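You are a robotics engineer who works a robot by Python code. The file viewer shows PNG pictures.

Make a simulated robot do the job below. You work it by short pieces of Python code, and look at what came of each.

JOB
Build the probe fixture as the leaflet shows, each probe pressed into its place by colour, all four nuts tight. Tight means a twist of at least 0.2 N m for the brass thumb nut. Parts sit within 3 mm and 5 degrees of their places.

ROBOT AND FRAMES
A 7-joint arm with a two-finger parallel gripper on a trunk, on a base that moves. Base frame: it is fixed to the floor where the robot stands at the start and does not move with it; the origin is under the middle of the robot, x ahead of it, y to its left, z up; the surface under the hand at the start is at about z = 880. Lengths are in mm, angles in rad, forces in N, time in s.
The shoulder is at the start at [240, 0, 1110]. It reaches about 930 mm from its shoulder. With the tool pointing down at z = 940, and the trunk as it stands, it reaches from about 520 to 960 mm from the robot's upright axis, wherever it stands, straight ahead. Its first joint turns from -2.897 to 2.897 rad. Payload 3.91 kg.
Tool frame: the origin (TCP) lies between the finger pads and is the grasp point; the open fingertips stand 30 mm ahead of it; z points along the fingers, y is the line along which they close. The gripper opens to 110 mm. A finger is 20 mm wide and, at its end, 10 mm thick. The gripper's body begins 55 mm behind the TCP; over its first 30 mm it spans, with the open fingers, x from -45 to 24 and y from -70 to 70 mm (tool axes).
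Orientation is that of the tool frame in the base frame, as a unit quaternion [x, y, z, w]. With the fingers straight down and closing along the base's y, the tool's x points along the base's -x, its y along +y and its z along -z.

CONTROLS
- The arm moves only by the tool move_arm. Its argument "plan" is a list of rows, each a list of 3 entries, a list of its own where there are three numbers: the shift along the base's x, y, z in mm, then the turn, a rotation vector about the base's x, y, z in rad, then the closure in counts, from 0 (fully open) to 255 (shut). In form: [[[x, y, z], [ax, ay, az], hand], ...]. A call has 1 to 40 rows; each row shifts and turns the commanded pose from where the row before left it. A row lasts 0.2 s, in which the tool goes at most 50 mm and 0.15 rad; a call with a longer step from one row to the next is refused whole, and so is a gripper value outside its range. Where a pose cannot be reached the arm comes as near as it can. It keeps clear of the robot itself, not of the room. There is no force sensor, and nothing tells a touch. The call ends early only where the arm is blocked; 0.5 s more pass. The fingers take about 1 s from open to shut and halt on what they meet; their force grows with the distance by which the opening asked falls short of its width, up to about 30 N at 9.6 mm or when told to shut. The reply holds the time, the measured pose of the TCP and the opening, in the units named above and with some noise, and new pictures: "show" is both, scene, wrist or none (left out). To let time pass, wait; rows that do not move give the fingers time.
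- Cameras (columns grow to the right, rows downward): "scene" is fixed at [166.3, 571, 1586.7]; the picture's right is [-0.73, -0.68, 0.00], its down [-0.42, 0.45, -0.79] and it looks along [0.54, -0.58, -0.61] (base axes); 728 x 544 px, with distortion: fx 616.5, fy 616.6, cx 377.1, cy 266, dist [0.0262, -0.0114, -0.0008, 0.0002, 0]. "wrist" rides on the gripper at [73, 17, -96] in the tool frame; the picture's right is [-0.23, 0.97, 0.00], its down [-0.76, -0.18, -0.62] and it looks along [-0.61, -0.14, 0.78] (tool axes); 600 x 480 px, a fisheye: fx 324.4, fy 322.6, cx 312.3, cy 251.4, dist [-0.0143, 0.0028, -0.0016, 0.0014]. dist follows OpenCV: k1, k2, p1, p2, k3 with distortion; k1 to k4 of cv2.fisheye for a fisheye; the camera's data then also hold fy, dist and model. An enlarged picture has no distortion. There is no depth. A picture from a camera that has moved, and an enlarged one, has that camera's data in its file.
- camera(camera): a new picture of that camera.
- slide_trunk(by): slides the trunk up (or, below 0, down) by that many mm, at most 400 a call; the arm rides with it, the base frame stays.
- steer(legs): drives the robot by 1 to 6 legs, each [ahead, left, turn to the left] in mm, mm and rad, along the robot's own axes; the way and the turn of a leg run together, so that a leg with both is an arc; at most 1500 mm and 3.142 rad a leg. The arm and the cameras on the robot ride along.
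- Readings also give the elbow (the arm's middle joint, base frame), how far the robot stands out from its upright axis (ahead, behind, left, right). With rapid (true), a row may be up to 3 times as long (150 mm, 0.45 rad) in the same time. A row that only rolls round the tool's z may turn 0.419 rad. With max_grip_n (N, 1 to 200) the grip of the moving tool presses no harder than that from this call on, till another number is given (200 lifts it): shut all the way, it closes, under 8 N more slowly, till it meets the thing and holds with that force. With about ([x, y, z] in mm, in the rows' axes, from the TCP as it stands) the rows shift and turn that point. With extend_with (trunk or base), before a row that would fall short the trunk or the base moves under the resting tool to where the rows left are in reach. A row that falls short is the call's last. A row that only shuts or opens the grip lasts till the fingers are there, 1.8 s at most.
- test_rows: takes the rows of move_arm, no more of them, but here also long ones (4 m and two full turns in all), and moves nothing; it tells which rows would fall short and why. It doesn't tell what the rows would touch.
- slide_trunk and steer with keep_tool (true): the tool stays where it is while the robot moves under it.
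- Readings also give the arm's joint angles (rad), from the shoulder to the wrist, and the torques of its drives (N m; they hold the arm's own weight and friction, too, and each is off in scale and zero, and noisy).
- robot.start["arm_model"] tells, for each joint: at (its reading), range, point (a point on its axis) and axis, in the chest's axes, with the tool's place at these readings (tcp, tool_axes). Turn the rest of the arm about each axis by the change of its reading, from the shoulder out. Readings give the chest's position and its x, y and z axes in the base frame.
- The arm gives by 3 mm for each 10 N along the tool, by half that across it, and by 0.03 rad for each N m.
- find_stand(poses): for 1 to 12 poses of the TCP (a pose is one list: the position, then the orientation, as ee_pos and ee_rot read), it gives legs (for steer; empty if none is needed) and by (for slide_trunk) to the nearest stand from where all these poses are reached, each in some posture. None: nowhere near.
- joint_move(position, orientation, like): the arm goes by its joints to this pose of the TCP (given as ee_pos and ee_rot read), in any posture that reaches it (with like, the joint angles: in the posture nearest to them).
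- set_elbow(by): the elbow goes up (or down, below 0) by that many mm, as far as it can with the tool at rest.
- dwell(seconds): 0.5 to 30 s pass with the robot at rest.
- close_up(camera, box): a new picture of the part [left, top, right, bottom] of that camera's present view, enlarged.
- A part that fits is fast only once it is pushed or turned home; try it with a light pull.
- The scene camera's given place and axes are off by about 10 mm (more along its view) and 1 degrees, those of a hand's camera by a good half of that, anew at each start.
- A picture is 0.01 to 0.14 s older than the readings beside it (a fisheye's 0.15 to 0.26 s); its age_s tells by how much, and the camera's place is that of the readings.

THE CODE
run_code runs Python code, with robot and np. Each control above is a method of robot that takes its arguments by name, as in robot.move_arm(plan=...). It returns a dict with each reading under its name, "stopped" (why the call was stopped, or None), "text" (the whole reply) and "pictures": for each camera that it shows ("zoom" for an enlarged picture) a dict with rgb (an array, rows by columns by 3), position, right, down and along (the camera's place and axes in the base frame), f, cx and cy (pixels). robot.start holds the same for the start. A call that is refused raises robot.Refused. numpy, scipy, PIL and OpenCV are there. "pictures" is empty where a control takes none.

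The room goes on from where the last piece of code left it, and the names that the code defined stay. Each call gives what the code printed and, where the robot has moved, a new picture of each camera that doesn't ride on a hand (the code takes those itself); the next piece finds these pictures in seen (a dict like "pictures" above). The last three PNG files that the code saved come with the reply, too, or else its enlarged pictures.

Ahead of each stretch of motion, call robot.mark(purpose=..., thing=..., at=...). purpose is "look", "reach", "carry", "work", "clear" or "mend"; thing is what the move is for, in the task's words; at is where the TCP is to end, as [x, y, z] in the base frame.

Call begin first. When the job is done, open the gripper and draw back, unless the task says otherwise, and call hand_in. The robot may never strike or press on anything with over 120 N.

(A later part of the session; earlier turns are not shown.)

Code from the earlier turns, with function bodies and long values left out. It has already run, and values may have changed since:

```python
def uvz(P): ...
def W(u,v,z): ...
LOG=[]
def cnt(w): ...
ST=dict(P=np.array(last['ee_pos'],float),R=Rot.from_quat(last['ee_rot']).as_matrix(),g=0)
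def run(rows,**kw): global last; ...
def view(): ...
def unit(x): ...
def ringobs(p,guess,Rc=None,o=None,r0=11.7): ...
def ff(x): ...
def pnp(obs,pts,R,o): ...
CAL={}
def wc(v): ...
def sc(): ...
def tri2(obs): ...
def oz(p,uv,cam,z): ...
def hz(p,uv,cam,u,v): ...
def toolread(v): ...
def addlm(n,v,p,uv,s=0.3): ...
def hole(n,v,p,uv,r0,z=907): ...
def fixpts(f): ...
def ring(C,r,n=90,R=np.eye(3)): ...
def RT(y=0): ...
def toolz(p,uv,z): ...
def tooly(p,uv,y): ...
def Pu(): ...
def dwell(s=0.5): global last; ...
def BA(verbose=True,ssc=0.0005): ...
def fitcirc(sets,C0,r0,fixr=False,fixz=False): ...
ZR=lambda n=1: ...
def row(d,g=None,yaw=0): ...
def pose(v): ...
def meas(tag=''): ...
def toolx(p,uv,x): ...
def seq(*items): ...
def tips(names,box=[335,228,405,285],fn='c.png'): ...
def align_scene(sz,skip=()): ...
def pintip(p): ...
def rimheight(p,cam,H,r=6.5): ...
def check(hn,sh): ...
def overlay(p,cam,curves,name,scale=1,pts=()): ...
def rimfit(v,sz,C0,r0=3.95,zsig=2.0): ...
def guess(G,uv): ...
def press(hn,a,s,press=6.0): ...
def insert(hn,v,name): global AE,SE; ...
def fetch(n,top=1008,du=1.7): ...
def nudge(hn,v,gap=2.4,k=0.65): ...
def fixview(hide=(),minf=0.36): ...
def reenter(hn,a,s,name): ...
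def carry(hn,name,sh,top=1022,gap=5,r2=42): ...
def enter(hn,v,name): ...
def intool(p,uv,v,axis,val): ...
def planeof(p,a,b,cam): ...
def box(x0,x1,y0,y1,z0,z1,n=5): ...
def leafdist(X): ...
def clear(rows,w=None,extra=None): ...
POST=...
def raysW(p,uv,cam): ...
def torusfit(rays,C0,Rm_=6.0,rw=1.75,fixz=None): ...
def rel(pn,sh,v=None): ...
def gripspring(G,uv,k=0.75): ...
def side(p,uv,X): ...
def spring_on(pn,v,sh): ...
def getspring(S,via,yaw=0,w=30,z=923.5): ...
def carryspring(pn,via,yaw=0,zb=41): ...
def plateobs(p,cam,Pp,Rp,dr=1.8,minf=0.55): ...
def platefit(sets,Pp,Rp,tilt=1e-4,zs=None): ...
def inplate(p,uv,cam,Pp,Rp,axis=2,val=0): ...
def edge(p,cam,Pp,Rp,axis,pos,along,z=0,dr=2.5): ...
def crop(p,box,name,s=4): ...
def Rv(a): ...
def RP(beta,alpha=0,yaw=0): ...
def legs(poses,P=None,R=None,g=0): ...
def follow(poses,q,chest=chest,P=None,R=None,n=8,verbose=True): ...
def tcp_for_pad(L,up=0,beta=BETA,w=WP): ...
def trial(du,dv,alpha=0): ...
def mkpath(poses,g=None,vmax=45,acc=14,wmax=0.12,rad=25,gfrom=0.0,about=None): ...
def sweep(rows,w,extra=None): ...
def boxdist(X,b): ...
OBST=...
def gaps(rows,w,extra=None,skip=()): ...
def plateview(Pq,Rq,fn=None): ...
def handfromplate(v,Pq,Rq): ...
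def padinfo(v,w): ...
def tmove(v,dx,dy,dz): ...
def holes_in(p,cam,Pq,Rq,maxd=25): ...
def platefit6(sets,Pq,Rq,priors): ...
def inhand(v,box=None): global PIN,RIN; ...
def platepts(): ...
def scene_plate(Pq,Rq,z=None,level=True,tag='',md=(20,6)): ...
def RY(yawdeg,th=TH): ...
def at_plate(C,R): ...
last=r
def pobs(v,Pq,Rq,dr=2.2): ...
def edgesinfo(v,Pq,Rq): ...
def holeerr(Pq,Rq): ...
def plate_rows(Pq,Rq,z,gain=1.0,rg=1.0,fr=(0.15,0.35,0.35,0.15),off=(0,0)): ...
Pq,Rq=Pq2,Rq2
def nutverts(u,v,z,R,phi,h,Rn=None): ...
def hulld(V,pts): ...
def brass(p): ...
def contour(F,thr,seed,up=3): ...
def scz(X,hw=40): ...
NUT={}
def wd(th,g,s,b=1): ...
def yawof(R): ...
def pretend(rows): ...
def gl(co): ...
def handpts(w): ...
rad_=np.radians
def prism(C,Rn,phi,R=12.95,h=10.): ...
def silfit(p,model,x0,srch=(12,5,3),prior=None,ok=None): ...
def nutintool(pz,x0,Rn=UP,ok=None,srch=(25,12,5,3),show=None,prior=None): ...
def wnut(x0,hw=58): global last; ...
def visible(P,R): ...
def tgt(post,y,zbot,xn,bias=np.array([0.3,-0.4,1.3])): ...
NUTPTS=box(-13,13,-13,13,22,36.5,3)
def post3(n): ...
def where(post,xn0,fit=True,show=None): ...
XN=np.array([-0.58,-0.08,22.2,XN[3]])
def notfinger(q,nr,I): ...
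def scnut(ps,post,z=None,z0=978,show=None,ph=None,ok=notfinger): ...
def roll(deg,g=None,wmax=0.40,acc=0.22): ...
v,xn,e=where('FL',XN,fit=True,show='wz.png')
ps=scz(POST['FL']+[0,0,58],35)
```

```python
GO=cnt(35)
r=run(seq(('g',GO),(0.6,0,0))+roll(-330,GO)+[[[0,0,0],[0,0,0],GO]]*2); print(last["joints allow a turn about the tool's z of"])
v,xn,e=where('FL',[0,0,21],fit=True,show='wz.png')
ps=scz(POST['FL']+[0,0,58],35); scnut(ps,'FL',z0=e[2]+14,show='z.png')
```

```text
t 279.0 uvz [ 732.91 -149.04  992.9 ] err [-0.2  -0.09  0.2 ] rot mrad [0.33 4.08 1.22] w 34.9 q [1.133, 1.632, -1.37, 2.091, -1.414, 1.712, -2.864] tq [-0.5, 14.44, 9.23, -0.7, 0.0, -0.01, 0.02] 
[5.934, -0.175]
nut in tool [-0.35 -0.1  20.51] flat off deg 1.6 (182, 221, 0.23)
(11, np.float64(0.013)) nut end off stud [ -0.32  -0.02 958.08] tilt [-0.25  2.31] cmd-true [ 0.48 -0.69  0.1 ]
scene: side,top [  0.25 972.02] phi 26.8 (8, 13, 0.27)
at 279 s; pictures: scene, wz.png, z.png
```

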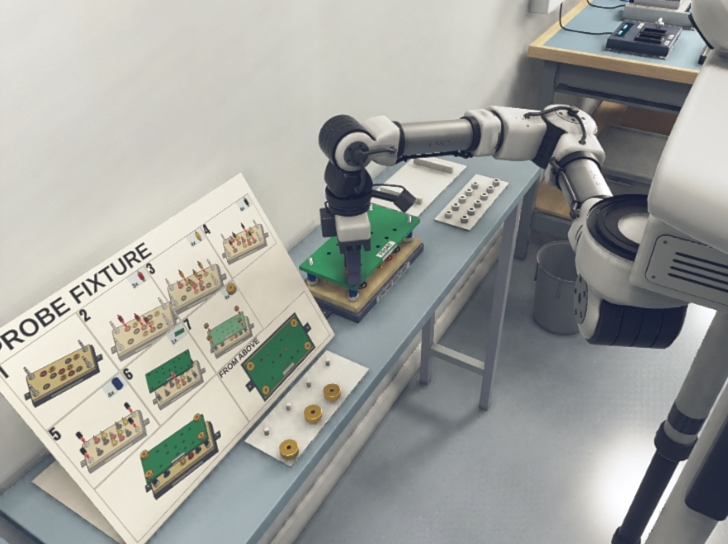

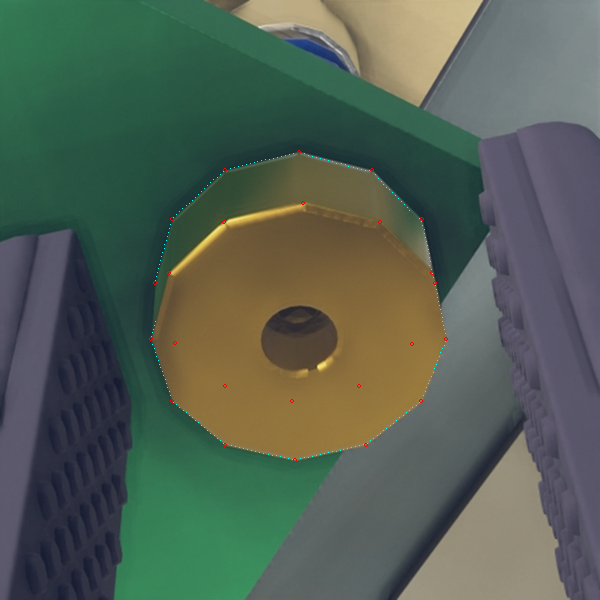

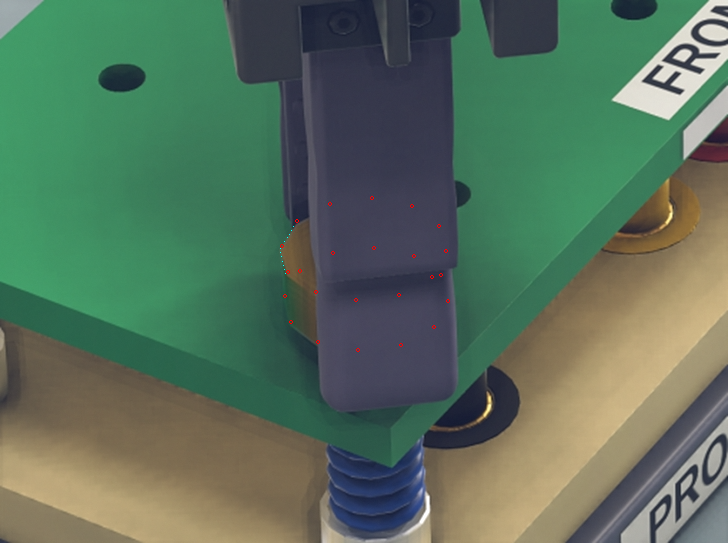

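```python
GC=210
def nuttop(v,xn,post):
    "height of the nut's top where the camera's ray through its centre meets the stud's axis"
    R,o=wc(v); d=uvz(v['P']+v['Rt']@xn[:3]-o); o=uvz(o); X=uvz(POST[post]); t=((X[:2]-o[:2])@d[:2])/(d[:2]@d[:2]); return (o+t*d)[2]
def look(post,x0,show=None):
    v,pz=wnut(x0); xn=nutintool(pz,x0,srch=(14,7,4,3),show=show); q=handfromplate(v,Pq,Rq); zt=nuttop(v,xn,post)
    c=v['Rt'].T@(np.r_[POST[post][:2],zt]-v['P']); print(q,'TOP',round(zt,2),'stud in tool',c,'cmd-true',Pu()-uvz(v['P'])); return v,xn,c,zt
def back(deg,shift=(0,0,0),g=None):
    g=GO if g is None else g
    return [[[0,0,0],[0,0,0],g],[W(*shift).tolist(),[0,0,0.14],g]]+roll(-(deg-np.degrees(0.14)),g,acc=0.36)+[[[0,0,0],[0,0,0],g]]*2
def stroke(deg,g=None,pre=None):
    g=GC if g is None else g
    return ([] if pre is None else [[W(*pre).tolist(),[0,0,0],ST['g']]])+[[[0,0,0],[0,0,0],g]]+roll(deg,g)
print(nuttop(v,xn,'FL'))
TOT=300
for i in range(2):
    r=run(stroke(330)); TOT+=330
    if r['stopped'] or r['joint torques'][6]>0.3: break
    r=run(back(330,(0,0,-0.8)))
    v,xn,c,zt=look('FL',[0,0,21],'wz.png'); print('total',TOT)
```

```text
971.5811350736158
t 283.4 uvz [ 734.41 -145.99  992.2 ] err [ 1.3   2.96 -0.5 ] rot mrad [-3.39 -4.55 -7.21] w 23.9 q [1.166, 1.936, -1.55, 2.094, -1.244, 1.405, 2.831] tq [0.22, 13.62, 8.82, -1.75, 0.06, 0.43, 0.07] 
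t 287.8 uvz [ 734.22 -146.36  991.7 ] err [ 1.11  2.59 -0.2 ] rot mrad [1.28 0.19 0.33] w 35.0 q [1.131, 1.62, -1.375, 2.091, -1.426, 1.714, -2.864] tq [-0.59, 14.41, 9.16, -0.83, -0.01, -0.04, 0.11] 
nut in tool [ 0.54  0.01 20.02] flat off deg -6.8 (186, 220, 0.26)
(11, np.float64(0.013)) TOP 970.79 stud in tool [ 0.31 -0.19 20.44] cmd-true [-0.29 -1.25  0.67]
total 630
t 292.1 uvz [ 732.84 -149.84  989.9 ] err [-0.27 -0.9  -2.  ] rot mrad [-5.32 -1.05 -1.57] w 23.5 q [1.166, 1.911, -1.538, 2.094, -1.26, 1.431, 2.833] tq [-0.96, 13.51, 9.72, -3.44, -0.08, -0.38, -0.03] 
t 296.5 uvz [ 733.95 -148.04  991.5 ] err [0.84 0.9  0.4 ] rot mrad [ 3.23  0.67 -1.46] w 34.6 q [1.129, 1.614, -1.363, 2.091, -1.426, 1.724, -2.857] tq [-1.0, 14.35, 8.83, -0.52, -0.09, -0.08, 0.08] 
nut in tool [ 0.51 -0.1  20.94] flat off deg 8.2 (166, 207, 0.29)
(11, np.float64(0.014)) TOP 969.91 stud in tool [ 0.33 -0.29 21.3 ] cmd-true [-0.21 -1.3  -0.11]
total 960
at 297 s; pictures: scene, wz.png
```

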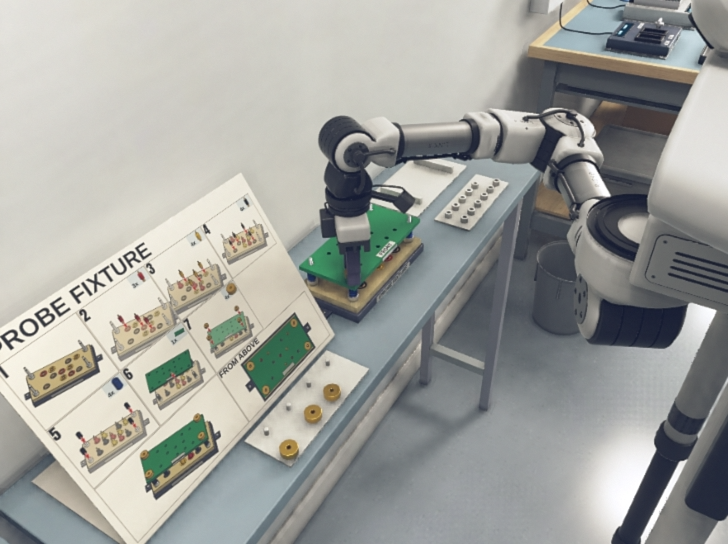

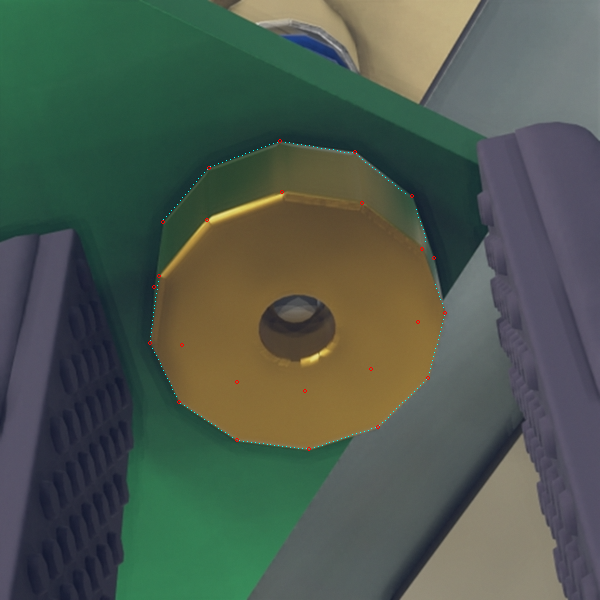

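```python
r=run(seq(('g',GC),2))
v,pz=wnut([0,0,21]); xn=nutintool(pz,[0,0,21],show='wz.png'); print(r['text'])
```

```text
t 297.7 uvz [ 734.08 -148.38  991.4 ] err [0.97 0.57 0.3 ] rot mrad [ 1.29  0.19 -1.46] w 24.9 q [1.129, 1.614, -1.363, 2.091, -1.428, 1.724, -2.857] tq [-0.53, 13.71, 9.18, -0.59, 0.26, -0.15, 0.02] 
nut in tool [ 0.43 -0.05 20.83] flat off deg 8.1 (153, 206, 0.25)
clock: 297.7
ee_pos: [748.8, 13.9, 991.4]
ee_rot: [-0.442, 0.897, 0.001, 0.001]
gripper_width: 24.9
joint angles: [1.129, 1.614, -1.363, 2.091, -1.428, 1.724, -2.857]
joint torques: [-0.53, 13.71, 9.18, -0.59, 0.26, -0.15, 0.02]
elbow: [585.9, -303.3, 1135.2]
joints allow a turn about the tool's z of: [5.934, 0.0]
trunk travel left (down, up): [-628.0, 54.0]
robot x, y, heading: [103.4, -94.4, 0.216]
stands out: [707.0, 340.0, 340.0, 378.0]
chest position: [240.3, -64.9, 1111.7]
chest axes: [[0.976, 0.2176, -0.0001], [-0.2176, 0.976, 0.0001], [0.0001, -0.0001, 1.0]]
at 298 s; pictures: scene, wz.png
```

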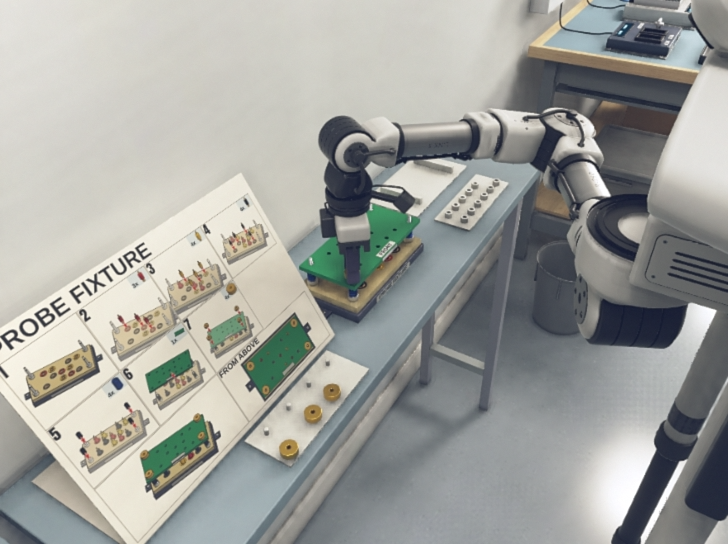

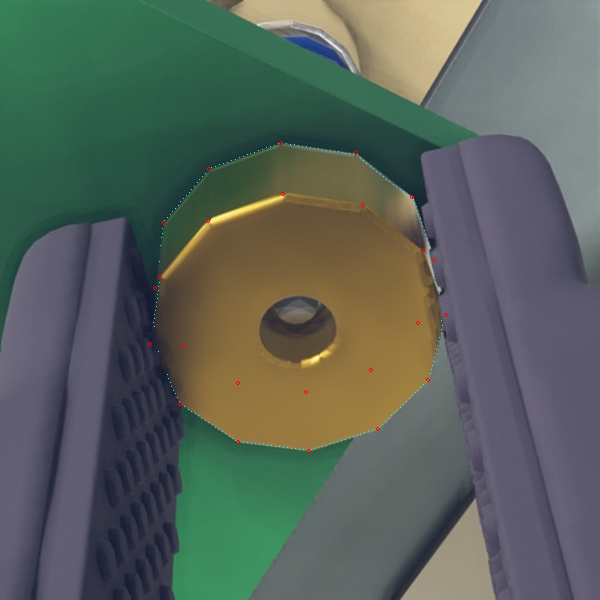

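```python
GC=255
r=run(roll(330,GC)+[[[0,0,0],[0,0,0],GC]]); TOT+=330
v,pz=wnut([0,0,21]); xn=nutintool(pz,[0,0,21],show='w.png')
if r['joint torques'][6]<0.25:
    r=run(back(330,(0,0,-1.2)))
    v,xn,c,zt=look('FL',[0,0,21],'wz.png'); print('total',TOT)
```

```text
t 301.4 uvz [ 733.   -149.57  991.1 ] err [-0.11 -0.63  0.  ] rot mrad [-4.35 -2.8  -2.89] w 23.2 q [1.168, 1.96, -1.564, 2.094, -1.23, 1.386, 2.819] tq [-0.78, 13.66, 8.37, -2.23, -0.05, -0.11, 0.04] 
nut in tool [-0.44 -0.05 20.53] flat off deg -7.8 (146, 152, 0.21)
t 305.5 uvz [ 732.73 -147.56  988.7 ] err [-0.38  1.38 -1.2 ] rot mrad [2.75 2.61 0.33] w 35.5 q [1.126, 1.583, -1.363, 2.096, -1.454, 1.742, -2.859] tq [-0.66, 14.45, 8.66, -1.02, -0.05, -0.15, 0.1] 
nut in tool [ 0.26 -0.25 19.28] flat off deg -6.7 (183, 217, 0.24)
(11, np.float64(0.017)) TOP 968.94 stud in tool [-0.01 -0.45 19.78] cmd-true [ 0.13 -1.25  1.18]
total 1290
at 306 s; pictures: scene, w.png, wz.png
```

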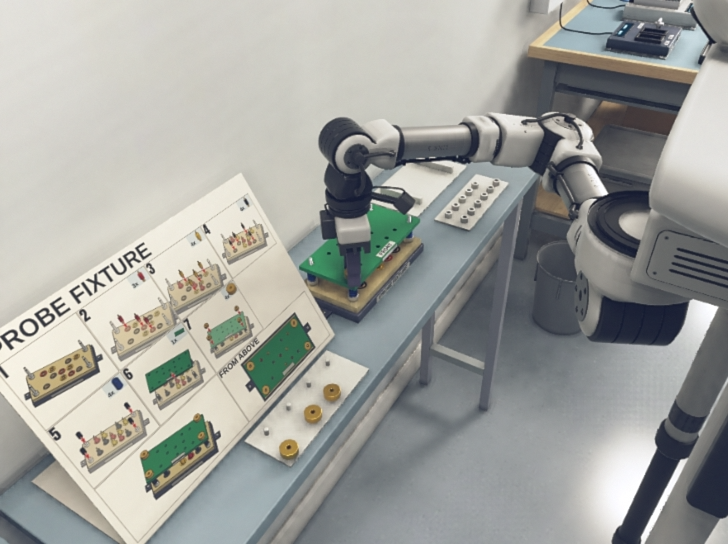

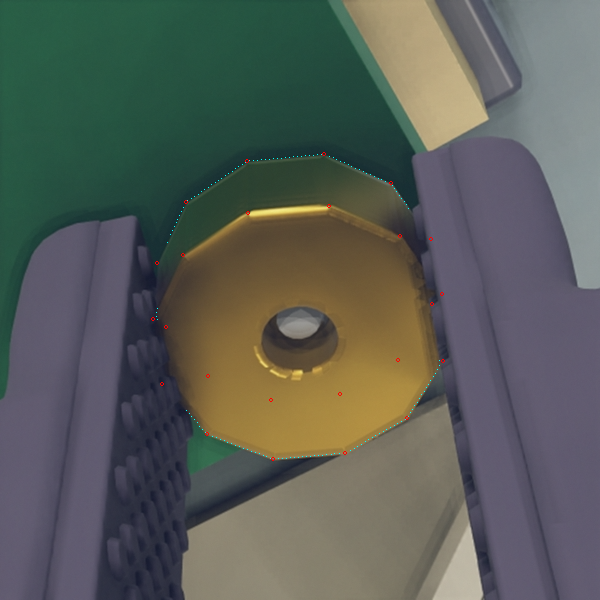

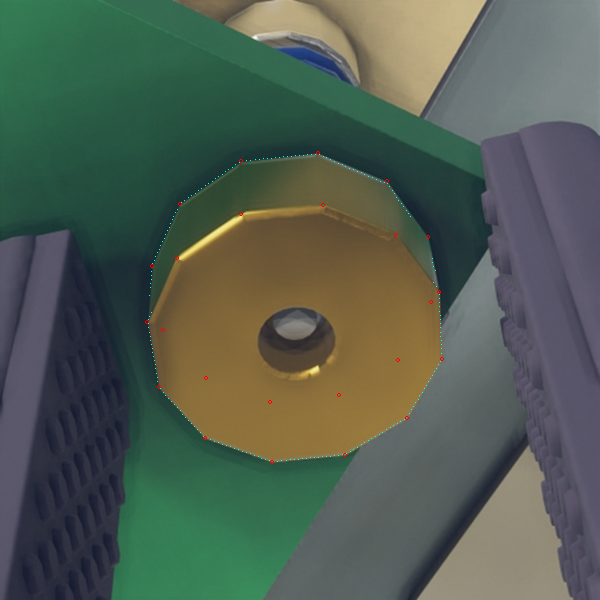

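```python
done=0
for i in range(4):
    r=run((seq(('g',255)) if i==0 else [])+roll(82.5,255)); TOT+=82.5; done+=82.5
    if r['stopped'] or r['joint torques'][6]>0.25: break
print('total',TOT,done)
v,xn,c,zt=look('FL',[0,0,21],'wz.png')
```

```text
t 307.8 uvz [ 732.72 -147.15  988.4 ] err [-0.39  1.79 -1.5 ] rot mrad [-1.27 -3.98 -3.07] w 24.6 q [1.14, 1.667, -1.4, 2.096, -1.405, 1.667, -1.424] tq [0.61, 14.93, 9.19, -1.25, 0.28, 0.52, 0.14] 
t 309.1 uvz [ 733.23 -147.16  988.2 ] err [ 0.12  1.78 -1.7 ] rot mrad [ 2.25 -3.18 -4.03] w 24.6 q [1.154, 1.763, -1.457, 2.094, -1.351, 1.569, -0.003] tq [0.34, 14.7, 8.61, -1.5, 0.36, 0.3, 0.11] 
t 310.4 uvz [ 733.68 -147.88  987.8 ] err [ 0.57  1.07 -2.1 ] rot mrad [ 0.1  -4.25  4.32] w 24.9 q [1.166, 1.906, -1.538, 2.098, -1.264, 1.428, 1.389] tq [1.03, 13.86, 8.15, -3.16, -0.45, 0.34, 0.16] 
t 311.8 uvz [ 734.26 -148.52  988.6 ] err [ 1.15  0.43 -1.3 ] rot mrad [-3.39 -4.56  1.25] w 24.8 q [1.168, 1.936, -1.557, 2.098, -1.251, 1.4, 2.826] tq [-0.38, 12.84, 8.14, -1.95, 0.5, 0.44, 0.3] 
total 1620.0 330.0
nut in tool [ 0.05 -0.03 19.73] flat off deg -7.9 (181, 198, 0.24)
(5, np.float64(0.004)) TOP 968.77 stud in tool [-0.05 -0.2  19.95] cmd-true [ 0.11 -0.95  1.18]
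at 312 s; pictures: scene, wz.png
```

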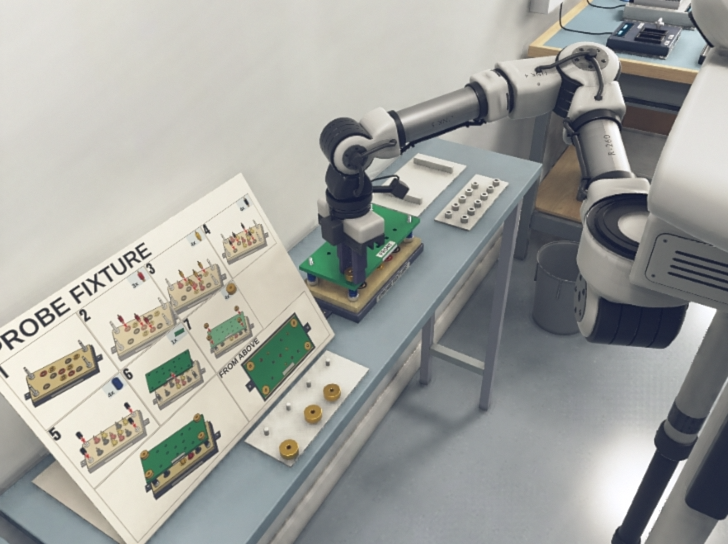

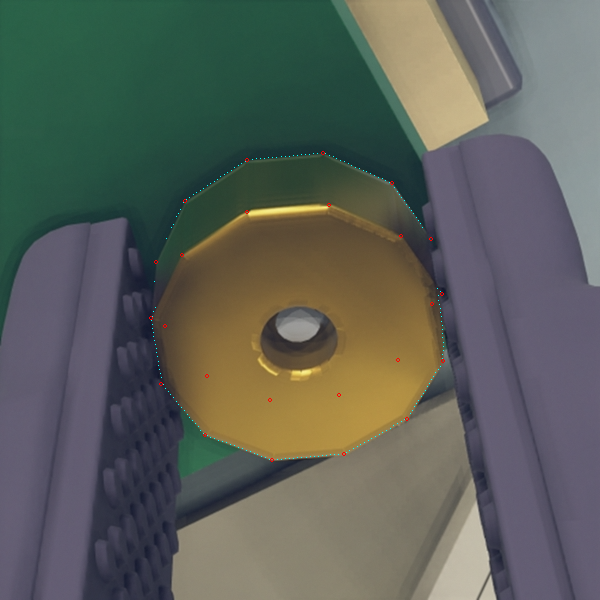

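```python
print(last["joints allow a turn about the tool's z of"])
r=run(roll(8,255))
v,xn,c,zt=look('FL',[0,0,20],'wz.png')
T7=[robot.dwell(seconds=0.5)['joint torques'][6] for _ in range(3)]; print(T7)
v,xn,c,zt=look('FL',[0,0,20],'wz.png')
print('free q7 torques',np.round(np.mean([L['r']['joint torques'][6] for L in LOG[:-30]]),3),np.round(np.std([L['r']['joint torques'][6] for L in LOG[:-30]]),3))
```

```text
[0.175, -5.76]
t 312.3 uvz [ 734.26 -148.52  988.6 ] err [ 1.15  0.43 -1.3 ] rot mrad [ 3.63 -0.84  5.9 ] w 24.9 q [1.169, 1.95, -1.566, 2.094, -1.234, 1.382, 2.95] tq [-0.12, 13.63, 8.42, -2.46, 0.09, -0.07, 0.16] 
nut in tool [-0.08 -0.04 19.56] flat off deg -3.3 (176, 197, 0.25)
(1, np.float64(0.0)) TOP 973.37 stud in tool [ 1.54  2.41 16.22] cmd-true [-2.73 -1.    0.26]
[0.09, 0.2, 0.05]
nut in tool [-0.17 -0.01 19.53] flat off deg 2.2 (158, 193, 0.25)
(11, np.float64(0.014)) TOP 968.69 stud in tool [-0.35 -0.17 19.87] cmd-true [ 0.16 -0.63  1.34]
free q7 torques 0.05 0.039
at 314 s; pictures: scene, wz.png
```

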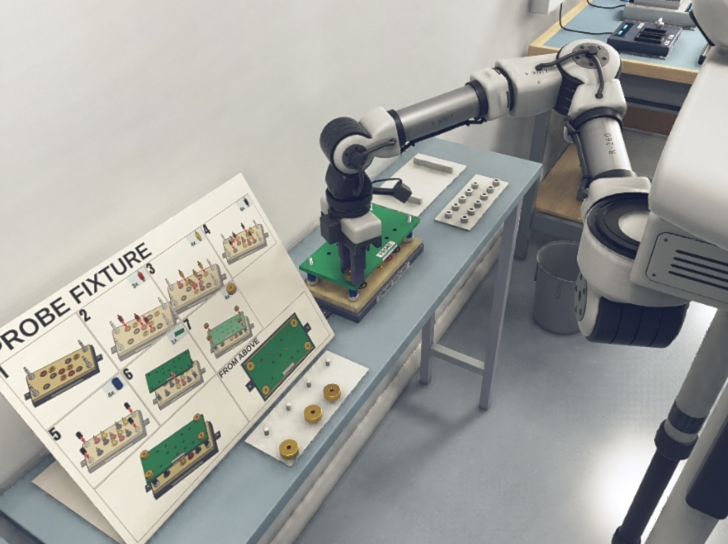

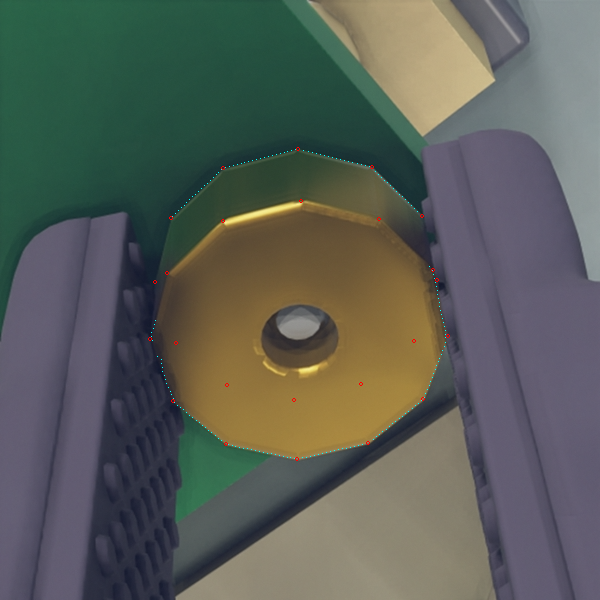

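```python
r=run(back(62,(0,0,-1.0)))
v,xn,c,zt=look('FL',[0,0,19],'wz.png')
r=run(seq(('g',255)))
for i in range(5):
    r=run(roll(3.5,255))
r=dwell(0.5)
v,xn,c,zt=look('FL',[0,0,19],'wz.png')
```

```text
t 315.8 uvz [ 732.63 -147.54  986.2 ] err [-0.48  1.4  -2.7 ] rot mrad [ 1.01 -0.43  2.2 ] w 34.9 q [1.162, 1.831, -1.504, 2.098, -1.311, 1.494, 1.909] tq [-0.83, 14.02, 8.68, -1.79, -0.13, -0.03, 0.05] 
nut in tool [-0.55 -0.91 21.68] flat off deg 0.7 (73, 151, 0.26)
(4, np.float64(0.006)) TOP 968.06 stud in tool [ 0.89 -0.72 19.24] cmd-true [ 0.94 -1.32  1.6 ]
t 316.5 uvz [ 733.23 -147.16  986.2 ] err [ 0.12  1.78 -2.7 ] rot mrad [ 1.54 -3.2  -4.12] w 24.2 q [1.161, 1.833, -1.504, 2.098, -1.311, 1.492, 1.916] tq [0.1, 13.44, 8.58, -1.56, 0.07, 0.42, 0.1] 
t 317.2 uvz [ 732.32 -147.58  987.2 ] err [-0.79  1.37 -1.7 ] rot mrad [3.76 0.04 7.59] w 24.4 q [1.161, 1.838, -1.508, 2.096, -1.307, 1.487, 1.963] tq [0.12, 14.25, 8.24, -1.78, 0.37, 0.56, 0.35] 
t 317.7 uvz [ 732.72 -148.07  987.2 ] err [-0.39  0.87 -1.7 ] rot mrad [ 2.52 -1.6   6.94] w 24.5 q [1.162, 1.843, -1.511, 2.094, -1.302, 1.48, 2.021] tq [0.64, 14.08, 8.43, -2.68, -0.01, 0.05, 0.31] 
t 318.9 uvz [ 732.7  -148.17  987.3 ] err [-0.41  0.77 -1.6 ] rot mrad [ 2.45 -1.62  8.09] w 24.8 q [1.162, 1.852, -1.515, 2.096, -1.299, 1.475, 2.084] tq [-1.92, 14.42, 10.85, -2.35, 0.43, -0.29, 0.28] 
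t 319.5 uvz [ 732.47 -147.81  987.4 ] err [-0.64  1.13 -1.5 ] rot mrad [-0.44 -1.82  6.59] w 24.9 q [1.162, 1.859, -1.52, 2.096, -1.295, 1.468, 2.143] tq [0.27, 14.62, 9.36, -2.27, 0.19, 0.34, 0.32] 
t 320.0 uvz [ 732.54 -147.93  987.6 ] err [-0.57  1.01 -1.3 ] rot mrad [-0.51 -1.74  3.21] w 24.9 q [1.166, 1.866, -1.522, 2.098, -1.29, 1.459, 2.203] tq [0.86, 15.0, 9.63, -2.05, 0.21, 0.57, 0.18] 
t 320.5 uvz [ 732.54 -147.93  987.6 ] err [-0.57  1.01 -1.3 ] [0.862, -0.507, 0.0, -0.001] w 24.9 q [1.166, 1.866, -1.522, 2.098, -1.29, 1.459, 2.204] tq [0.82, 14.04, 9.81, -2.56, 0.28, 0.64, 0.18]
nut in tool [ 0.43 -0.08 19.24] flat off deg -13.0 (115, 131, 0.2)
(5, np.float64(0.007)) TOP 968.76 stud in tool [ 0.5  -0.09 19.12] cmd-true [ 0.12 -1.38  1.02]
at 320 s; pictures: scene, wz.png
```

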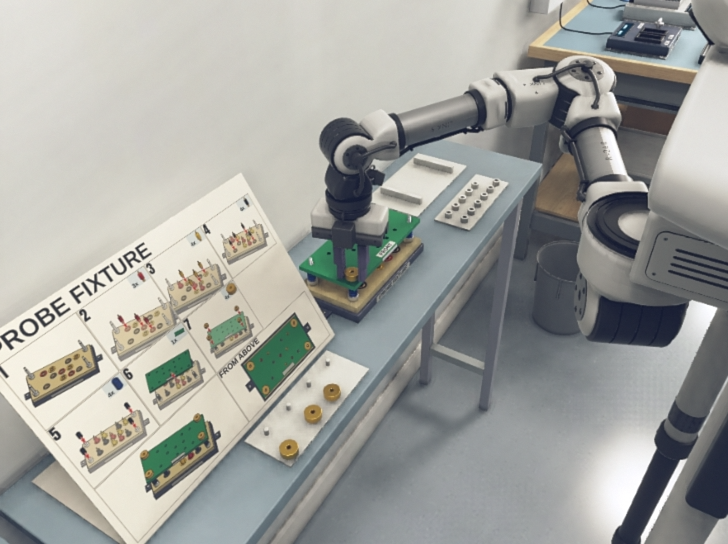

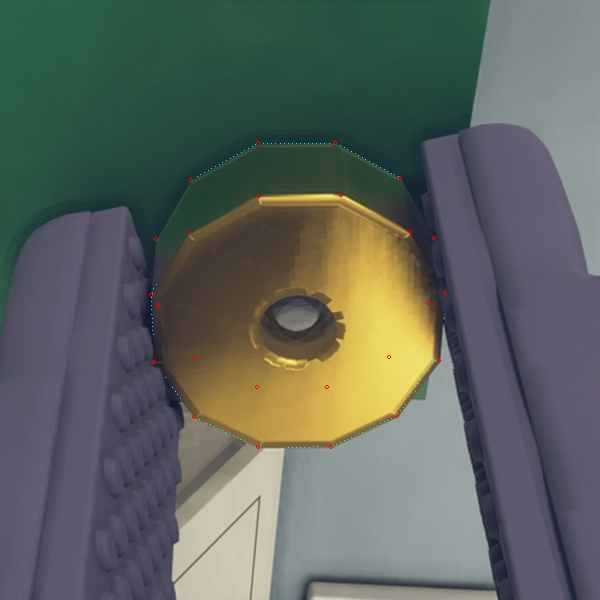

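```python
OBST['nFL']=(720,747,-162,-134,953,969); OBST['plate']=(718.2,830.2,-361.6,-131.6,945.6,953.6)
YAW=-253.5; print(yawof(ST['R'])-360)
def to_nut(n,yend,via,g=cnt(38),first=True):
    x=NUT[n]; y0=YAW; P0=Pu(); end=np.array([x[0]+0.3,x[1]-0.3,946.5])
    pts=[(P0+[0,0,24],0.0)]+via+[(end+[0,-6,22],0.94),(end,1.0)]
    return mkpath([(np.array(X,float),RT(rad_(y0+(yend-y0)*f_))) for X,f_ in pts],g=g,vmax=45,acc=11,wmax=0.145,rad=10)
rows=to_nut('n2',-135.6,[((712,-115,1018),0.25),((675,-40,1003),0.62)])
print(len(rows),gaps(rows,38),robot.test_rows(plan=rows)['text'])
```

```text
-253.50000000000009
19 ({'table': 36.5, 'plate': 7.4, 'probes': 29.2, 'pFL': 8.9, 'nFL': 1.5}, 44.2) every row is in reach
at 320 s; pictures: scene
```

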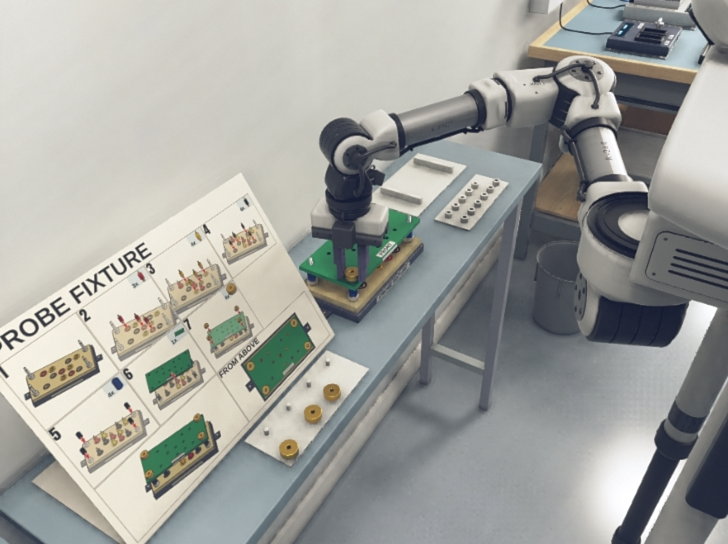

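```python
x=NUT['n2']; G38=cnt(38)
robot.mark(purpose='clear',thing='brass thumb nut',at=(ST['P']+[0,0,24]).tolist())
r=run(seq(('g',G38)))
robot.mark(purpose='reach',thing='brass thumb nut',at=W(x[0],x[1],921).tolist())
r=run(rows+seq(2)); YAW=-135.6
v=view(); v['P'],v['Rt']=toolread(v); x0=v['Rt'].T@(W(x[0],x[1],899.1)-v['P']); print(x0)
v,pz=wnut(x0); xn=nutintool(pz,x0,show='wz.png'); print('world',uvz(v['P']+v['Rt']@xn[:3]))
ps=scz(POST['FL']+[0,0,52],35); scnut(ps,'FL',z0=968.5,show='z.png',ok=None)
```

```text
t 321.9 uvz [ 732.45 -148.83  988.8 ] err [-0.66  0.11 -0.1 ] rot mrad [ 2.21  1.19 -3.99] w 38.1 q [1.164, 1.869, -1.522, 2.096, -1.286, 1.463, 2.208] tq [-0.29, 13.75, 8.55, -2.24, -0.03, 0.03, 0.02] 
t 326.2 uvz [660.08  28.92 946.  ] err [ 1.01  0.02 -0.5 ] rot mrad [-5.61  0.62 -2.25] w 38.1 q [0.74, 1.696, -1.518, 2.264, -1.438, 1.536, 0.752] tq [-0.06, 12.58, 8.93, -0.68, -0.05, -0.05, 0.11] 
[-0.45 -1.28 46.9 ]
nut in tool [-0.02 -1.67 46.09] flat off deg 0.9 (189, 196, 0.3)
world [658.81  29.79 899.9 ]
scene: side,top [ -0.03 968.27] phi 18.9 (57, 58, 0.37)
at 326 s; pictures: scene, wz.png, z.png
```

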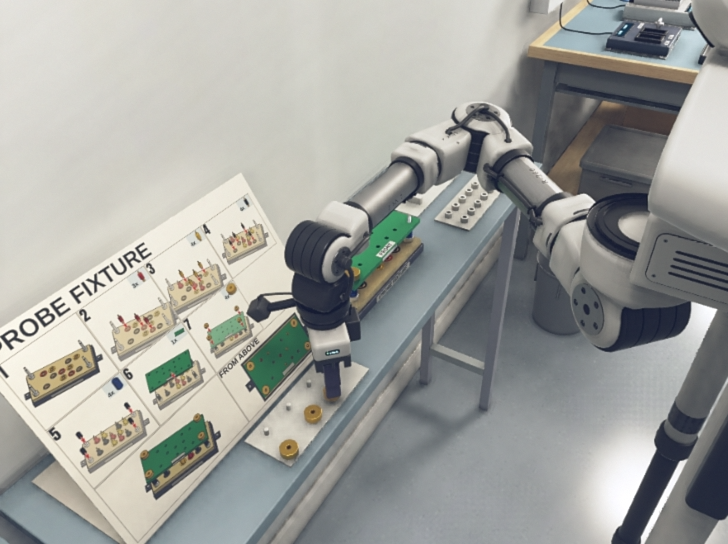

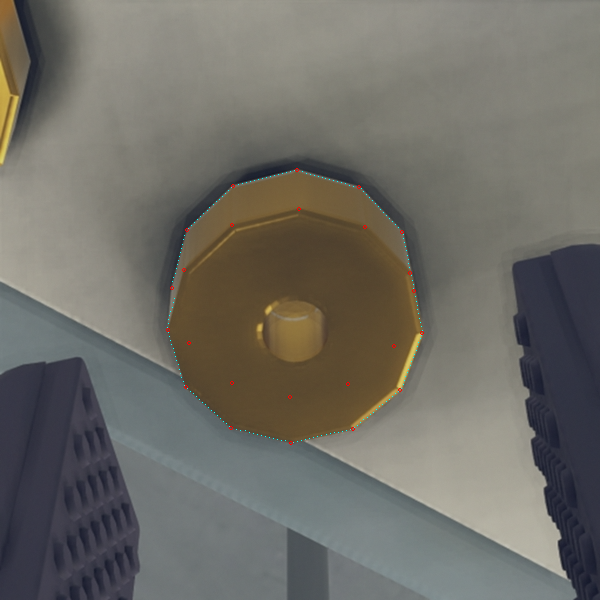

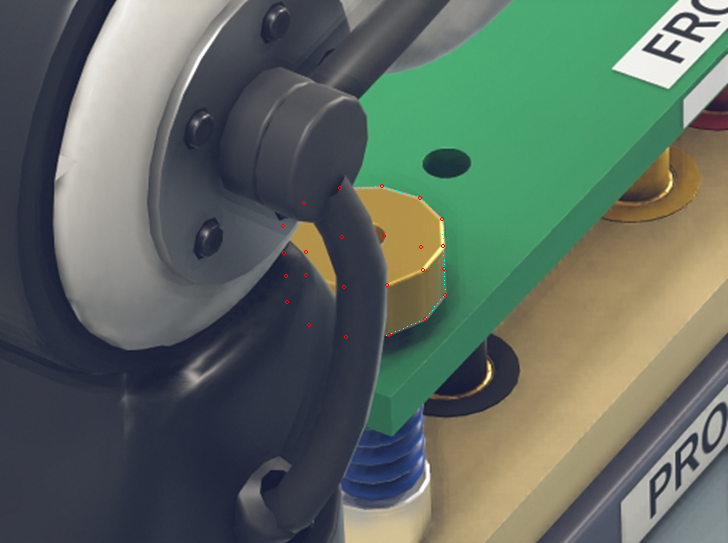

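```python
def descend(v,xn,zt=21.6):
    dd=np.array(tmove(v,xn[0]-0.2,0.9*xn[1],xn[2]+0.4-zt))
    r=run(seq(tuple(dd*[0.5,0.5,0.2]),tuple(dd*[0.5,0.5,0.35]),tuple(dd*[0,0,0.3]),tuple(dd*[0,0,0.15]),2))
    v,pz=wnut([0,0,22]); xn=nutintool(pz,[0,0,22],show='wz.png'); return v,xn
v,xn=descend(v,xn)
```

```text
t 327.5 uvz [657.63  28.03 921.8 ] err [-0.18 -1.63  0.19] rot mrad [-5.62  0.62 -4.01] w 38.1 q [0.737, 1.66, -1.571, 2.274, -1.501, 1.52, 0.764] tq [-0.4, 12.97, 8.86, -0.53, -0.01, -0.11, 0.08] 
nut in tool [ 0.96 -0.1  22.14] flat off deg 0.4 (196, 228, 0.45)
at 328 s; pictures: scene, wz.png
```

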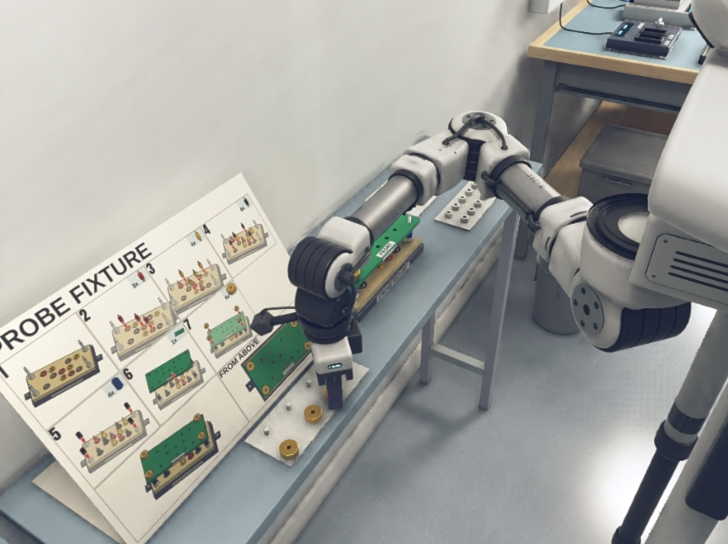

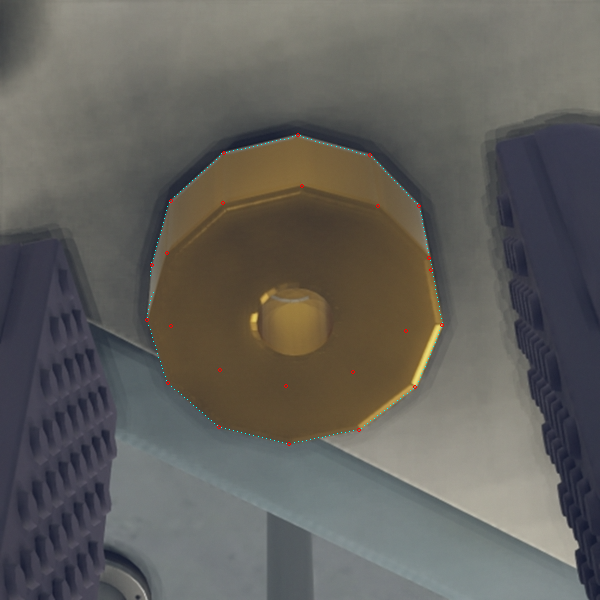

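```python
def carry(post,yend,via,xn):
    y0=YAW; P0=Pu(); T,Rr=tgt(post,yend,969,xn,bias=np.array([0.3,-1.1,0.9]))
    pts=[(P0+[0,0,26],0.0)]+via+[(T+[-1,3,13],0.97),(T,1.0)]
    return mkpath([(np.array(X,float),RT(rad_(y0+(yend-y0)*f_))) for X,f_ in pts],vmax=45,acc=11,wmax=0.145,rad=12),T
r=run(seq(tmove(v,0.7*xn[0],0,0),('g',255)))
XN=np.array([0.2,-0.08,22.2,0.26])
rows,T=carry('BR',-10,[((668,-25,1005),0.25),((722,-140,1030),0.55),((790,-290,1030),0.85)],XN)
g_=gaps(rows,25,NUTPTS); print(len(rows),g_,robot.test_rows(plan=rows)['text'])
if 24<r['gripper_width']<26.5 and g_[1]>15 and g_[0].get('nFL',99)>10:
    robot.mark(purpose='carry',thing='brass thumb nut',at=W(*(T-[0,0,11])).tolist())
    r=run(rows+seq(2)); YAW=-10.; print(r["joints allow a turn about the tool's z of"])
    v,xn,e=where('BR',XN,show='wz.png')
    ps=scz(POST['BR']+[0,0,62],35); scnut(ps,'BR',z=e[2]+14,show='z.png')
```

```text
t 328.4 uvz [658.54  29.37 922.1 ] err [ 0.25 -0.76  0.5 ] rot mrad [-3.69  1.17 -4.01] w 25.0 q [0.733, 1.66, -1.571, 2.271, -1.499, 1.518, 0.766] tq [-0.89, 12.57, 8.38, -0.98, -0.02, -0.12, 0.07] 
20 ({'table': 7.2, 'plate': 16.0, 'probes': 30.8, 'pBR': 4.6, 'pFL': 26.2, 'nFL': 20.6}, 35.3) every row is in reach
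t 333.1 uvz [ 817.39 -345.66 1005.4 ] err [ 0.17 -0.39 -0.7 ] rot mrad [ 2.51  1.54 -4.47] w 25.0 q [1.237, 1.686, -1.436, 1.585, -1.454, 1.702, -2.602] tq [-0.44, 18.31, 9.58, -0.72, -0.13, 0.06, 0.1] 
[5.76, -0.349]
nut in tool [ 0.06 -0.   21.69] flat off deg 0.7 (116, 141, 0.2)
(8, np.float64(0.014)) nut end off stud [ -0.33  -1.48 970.62] tilt [2.38 1.38] cmd-true [ 0.83  0.49 -0.21]
scene: off [-0.57 -0.35] phi 12.7 (9, 13, 0.3)
at 333 s; pictures: scene, wz.png, z.png
```

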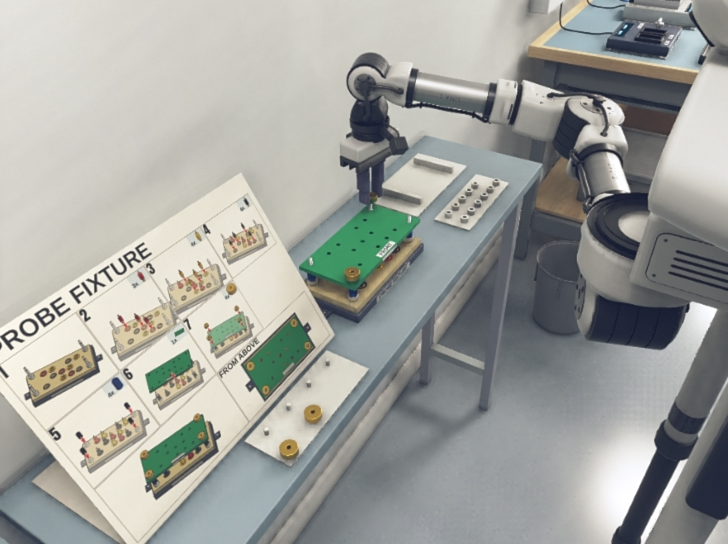

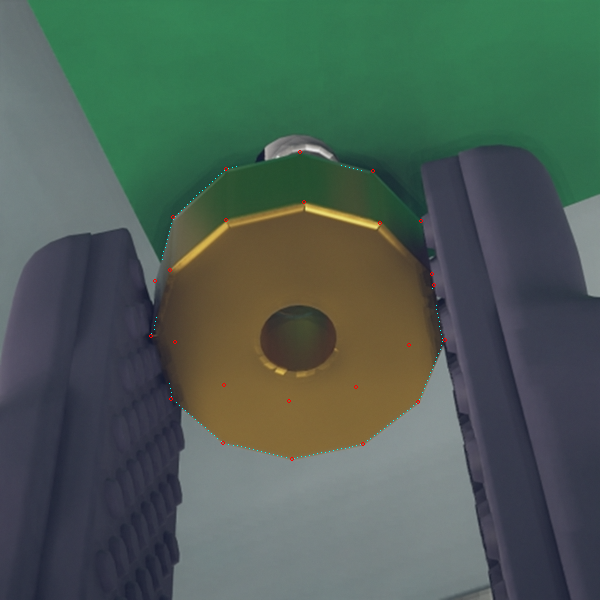

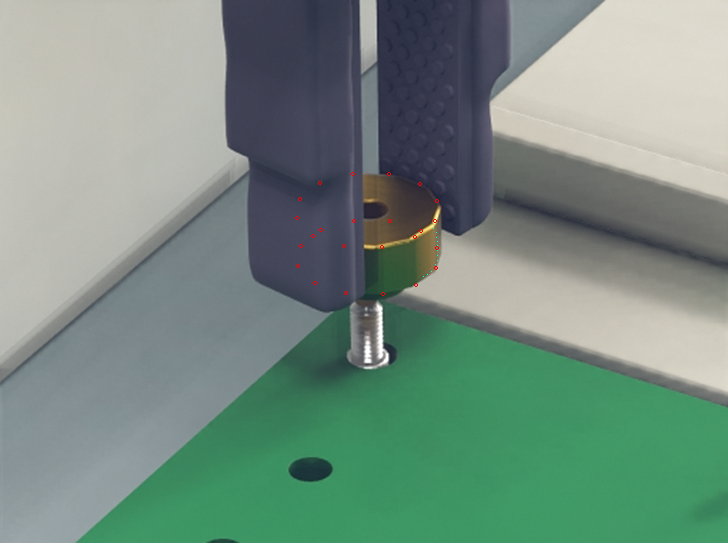

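```python
def alongray(xn,z=22.2):
    o=CAL['t']; return np.r_[o+(xn[:3]-o)*(z-o[2])/(xn[2]-o[2]),xn[3]]
XN=alongray(xn); print(XN)
r=run(seq((0.1,1.15,-2.2),(0,0,-1.8),3))
v,xn,e=where('BR',XN,fit=False)
ps=scz(POST['BR']+[0,0,62],35); scnut(ps,'BR',z=e[2]+14,show='z.png')
```

```text
[-0.24 -0.05 22.2   0.27]
t 334.2 uvz [ 817.06 -344.36 1001.4 ] err [-0.25 -0.24 -0.7 ] rot mrad [ 2.51  1.54 -4.47] w 25.0 q [1.237, 1.681, -1.442, 1.592, -1.459, 1.696, -2.597] tq [-0.77, 17.88, 9.69, -1.54, -0.07, -0.13, -0.01] 
(8, np.float64(0.015)) nut end off stud [ -0.28  -0.18 965.65] tilt [-1.36 -1.14] cmd-true [1.03 0.15 0.25]
scene: off [-0.46  0.89] phi 19.4 (11, 12, 0.44)
at 334 s; pictures: scene, z.png
```

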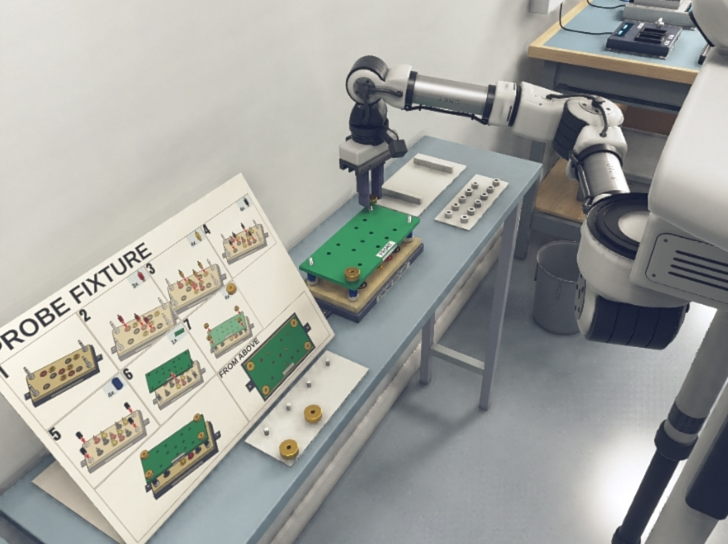

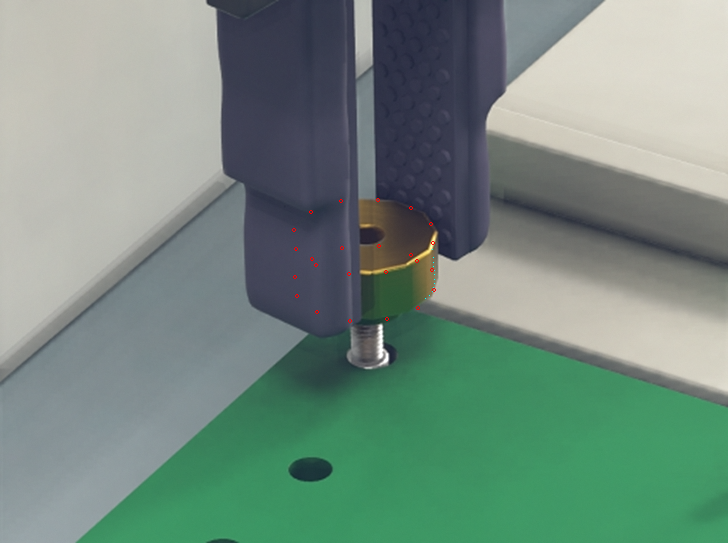

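```python
robot.mark(purpose='work',thing='brass thumb nut',at=(POST['BR']+[0,0,80]).tolist())
r=run(seq((0.15,0,-1.5),(0,0,-1.5),(0,0,-1.0),2))
v,xn,e=where('BR',XN,fit=False)
if e[2]<962.8:
    dz=e[2]-957.9+1.9
    r=run(seq((0,0,-dz*0.4),(0,0,-dz*0.35),(0,0,-dz*0.25),2))
    v,xn,c,zt=look('BR',XN[:3],'wz.png')
print(r["joints allow a turn about the tool's z of"])
```

```text
t 335.3 uvz [ 817.22 -344.09  996.6 ] err [-0.24  0.03 -1.5 ] rot mrad [ 0.16 -0.03 -4.47] w 25.0 q [1.237, 1.676, -1.449, 1.593, -1.464, 1.689, -2.597] tq [-0.39, 17.64, 9.89, -0.7, -0.04, -0.1, 0.01] 
(8, np.float64(0.015)) nut end off stud [  0.    -0.12 961.44] tilt [-2.08 -1.26] cmd-true [0.87 0.09 0.46]
t 336.4 uvz [ 817.23 -343.58  994.6 ] err [-0.23  0.54  1.94] rot mrad [-1.8   0.36 -2.48] w 25.0 q [1.239, 1.672, -1.45, 1.595, -1.468, 1.686, -2.595] tq [-0.52, 15.54, 7.5, -0.39, 0.13, -0.11, 0.02] 
nut in tool [ 0.09 -0.03 21.86] flat off deg 0.7 (104, 127, 0.16)
(8, np.float64(0.008)) TOP 972.41 stud in tool [-0.25 -0.21 22.49] cmd-true [ 0.95 -0.2  -2.24]
[5.76, -0.349]
at 336 s; pictures: scene, wz.png
```

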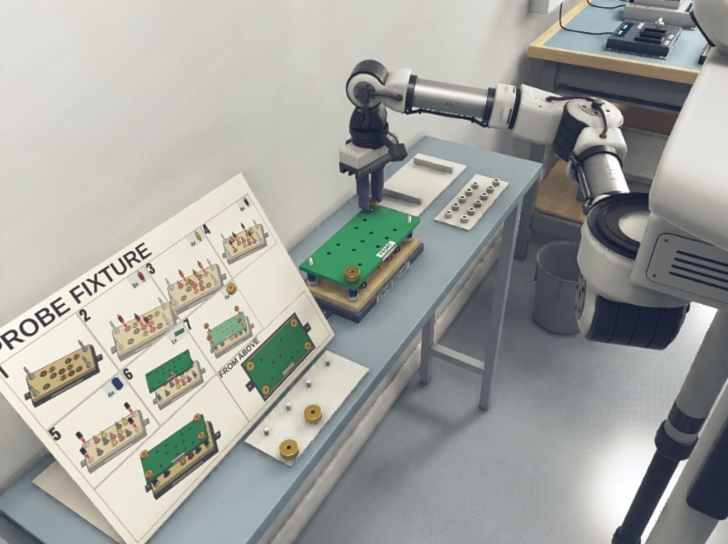

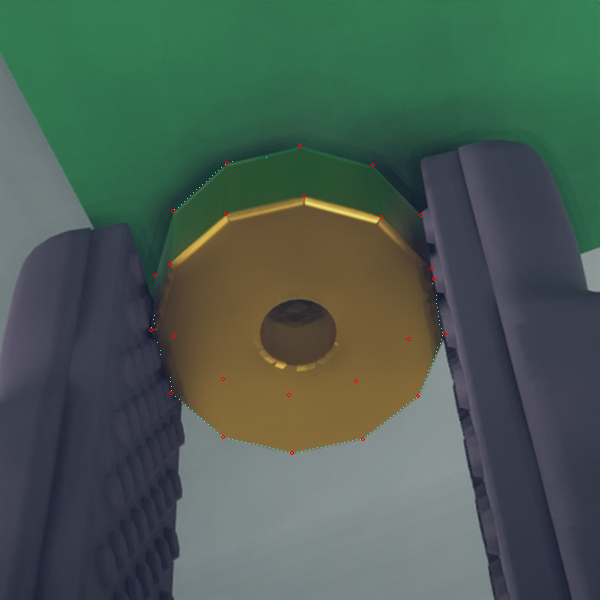

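```python
def safe_look(post,x0):
    v,xn,c,zt=look(post,x0,'wz.png'); return v,xn,c,zt
def rundown(post,first,deg,n,top):
    "first stroke with the grip as it is, then n more; ends open, wound back, with a measurement"
    global YAW
    pre=None; out=None
    for i in range(n+1):
        a=first if i==0 else deg
        if i==0 and first==0: continue
        r=run(roll(a,255,wmax=0.33) if i==0 else stroke(a,255,pre)); YAW-=a
        if r['stopped']: print('stopped'); return out
        r=run(back(deg,(0,0,0.4 if i==0 else -0.85))); YAW+=deg
        if r['stopped']: print('stopped'); return out
        v,xn,c,zt=out=look(post,[0,0,20.5],'wz.png')
        if len(v['pob'])>=5 and top-zt<0.45*a/360: print('not sinking'); return out
        top=zt; pre=None
        if np.hypot(c[0],c[1])>0.9: pre=tmove(v,0.6*c[0],0.6*c[1],0)
    return out
out=rundown('BR',315,330,0,zt)
```

```text
t 340.4 uvz [ 817.4  -344.23  993.1 ] err [-0.07 -0.11  0.44] rot mrad [-4.91  0.97  4.35] w 25.0 q [1.225, 1.986, -1.766, 1.595, -1.157, 1.382, 2.82] tq [-2.59, 16.38, 8.72, -1.83, 0.54, -0.54, 0.08] 
t 344.8 uvz [ 817.28 -344.31  992.7 ] err [-0.19 -0.18 -0.36] rot mrad [4.01 1.75 4.97] w 35.1 q [1.241, 1.672, -1.454, 1.597, -1.464, 1.681, -2.868] tq [-0.78, 17.95, 9.5, -0.89, -0.11, -0.11, 0.12] 
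nut in tool [-0.15 -0.41 21.03] flat off deg 1.7 (149, 159, 0.17)
(9, np.float64(0.012)) TOP 971.71 stud in tool [-0.46 -0.63 21.6 ] cmd-true [ 1.23 -0.43 -0.25]
at 345 s; pictures: scene, wz.png
```

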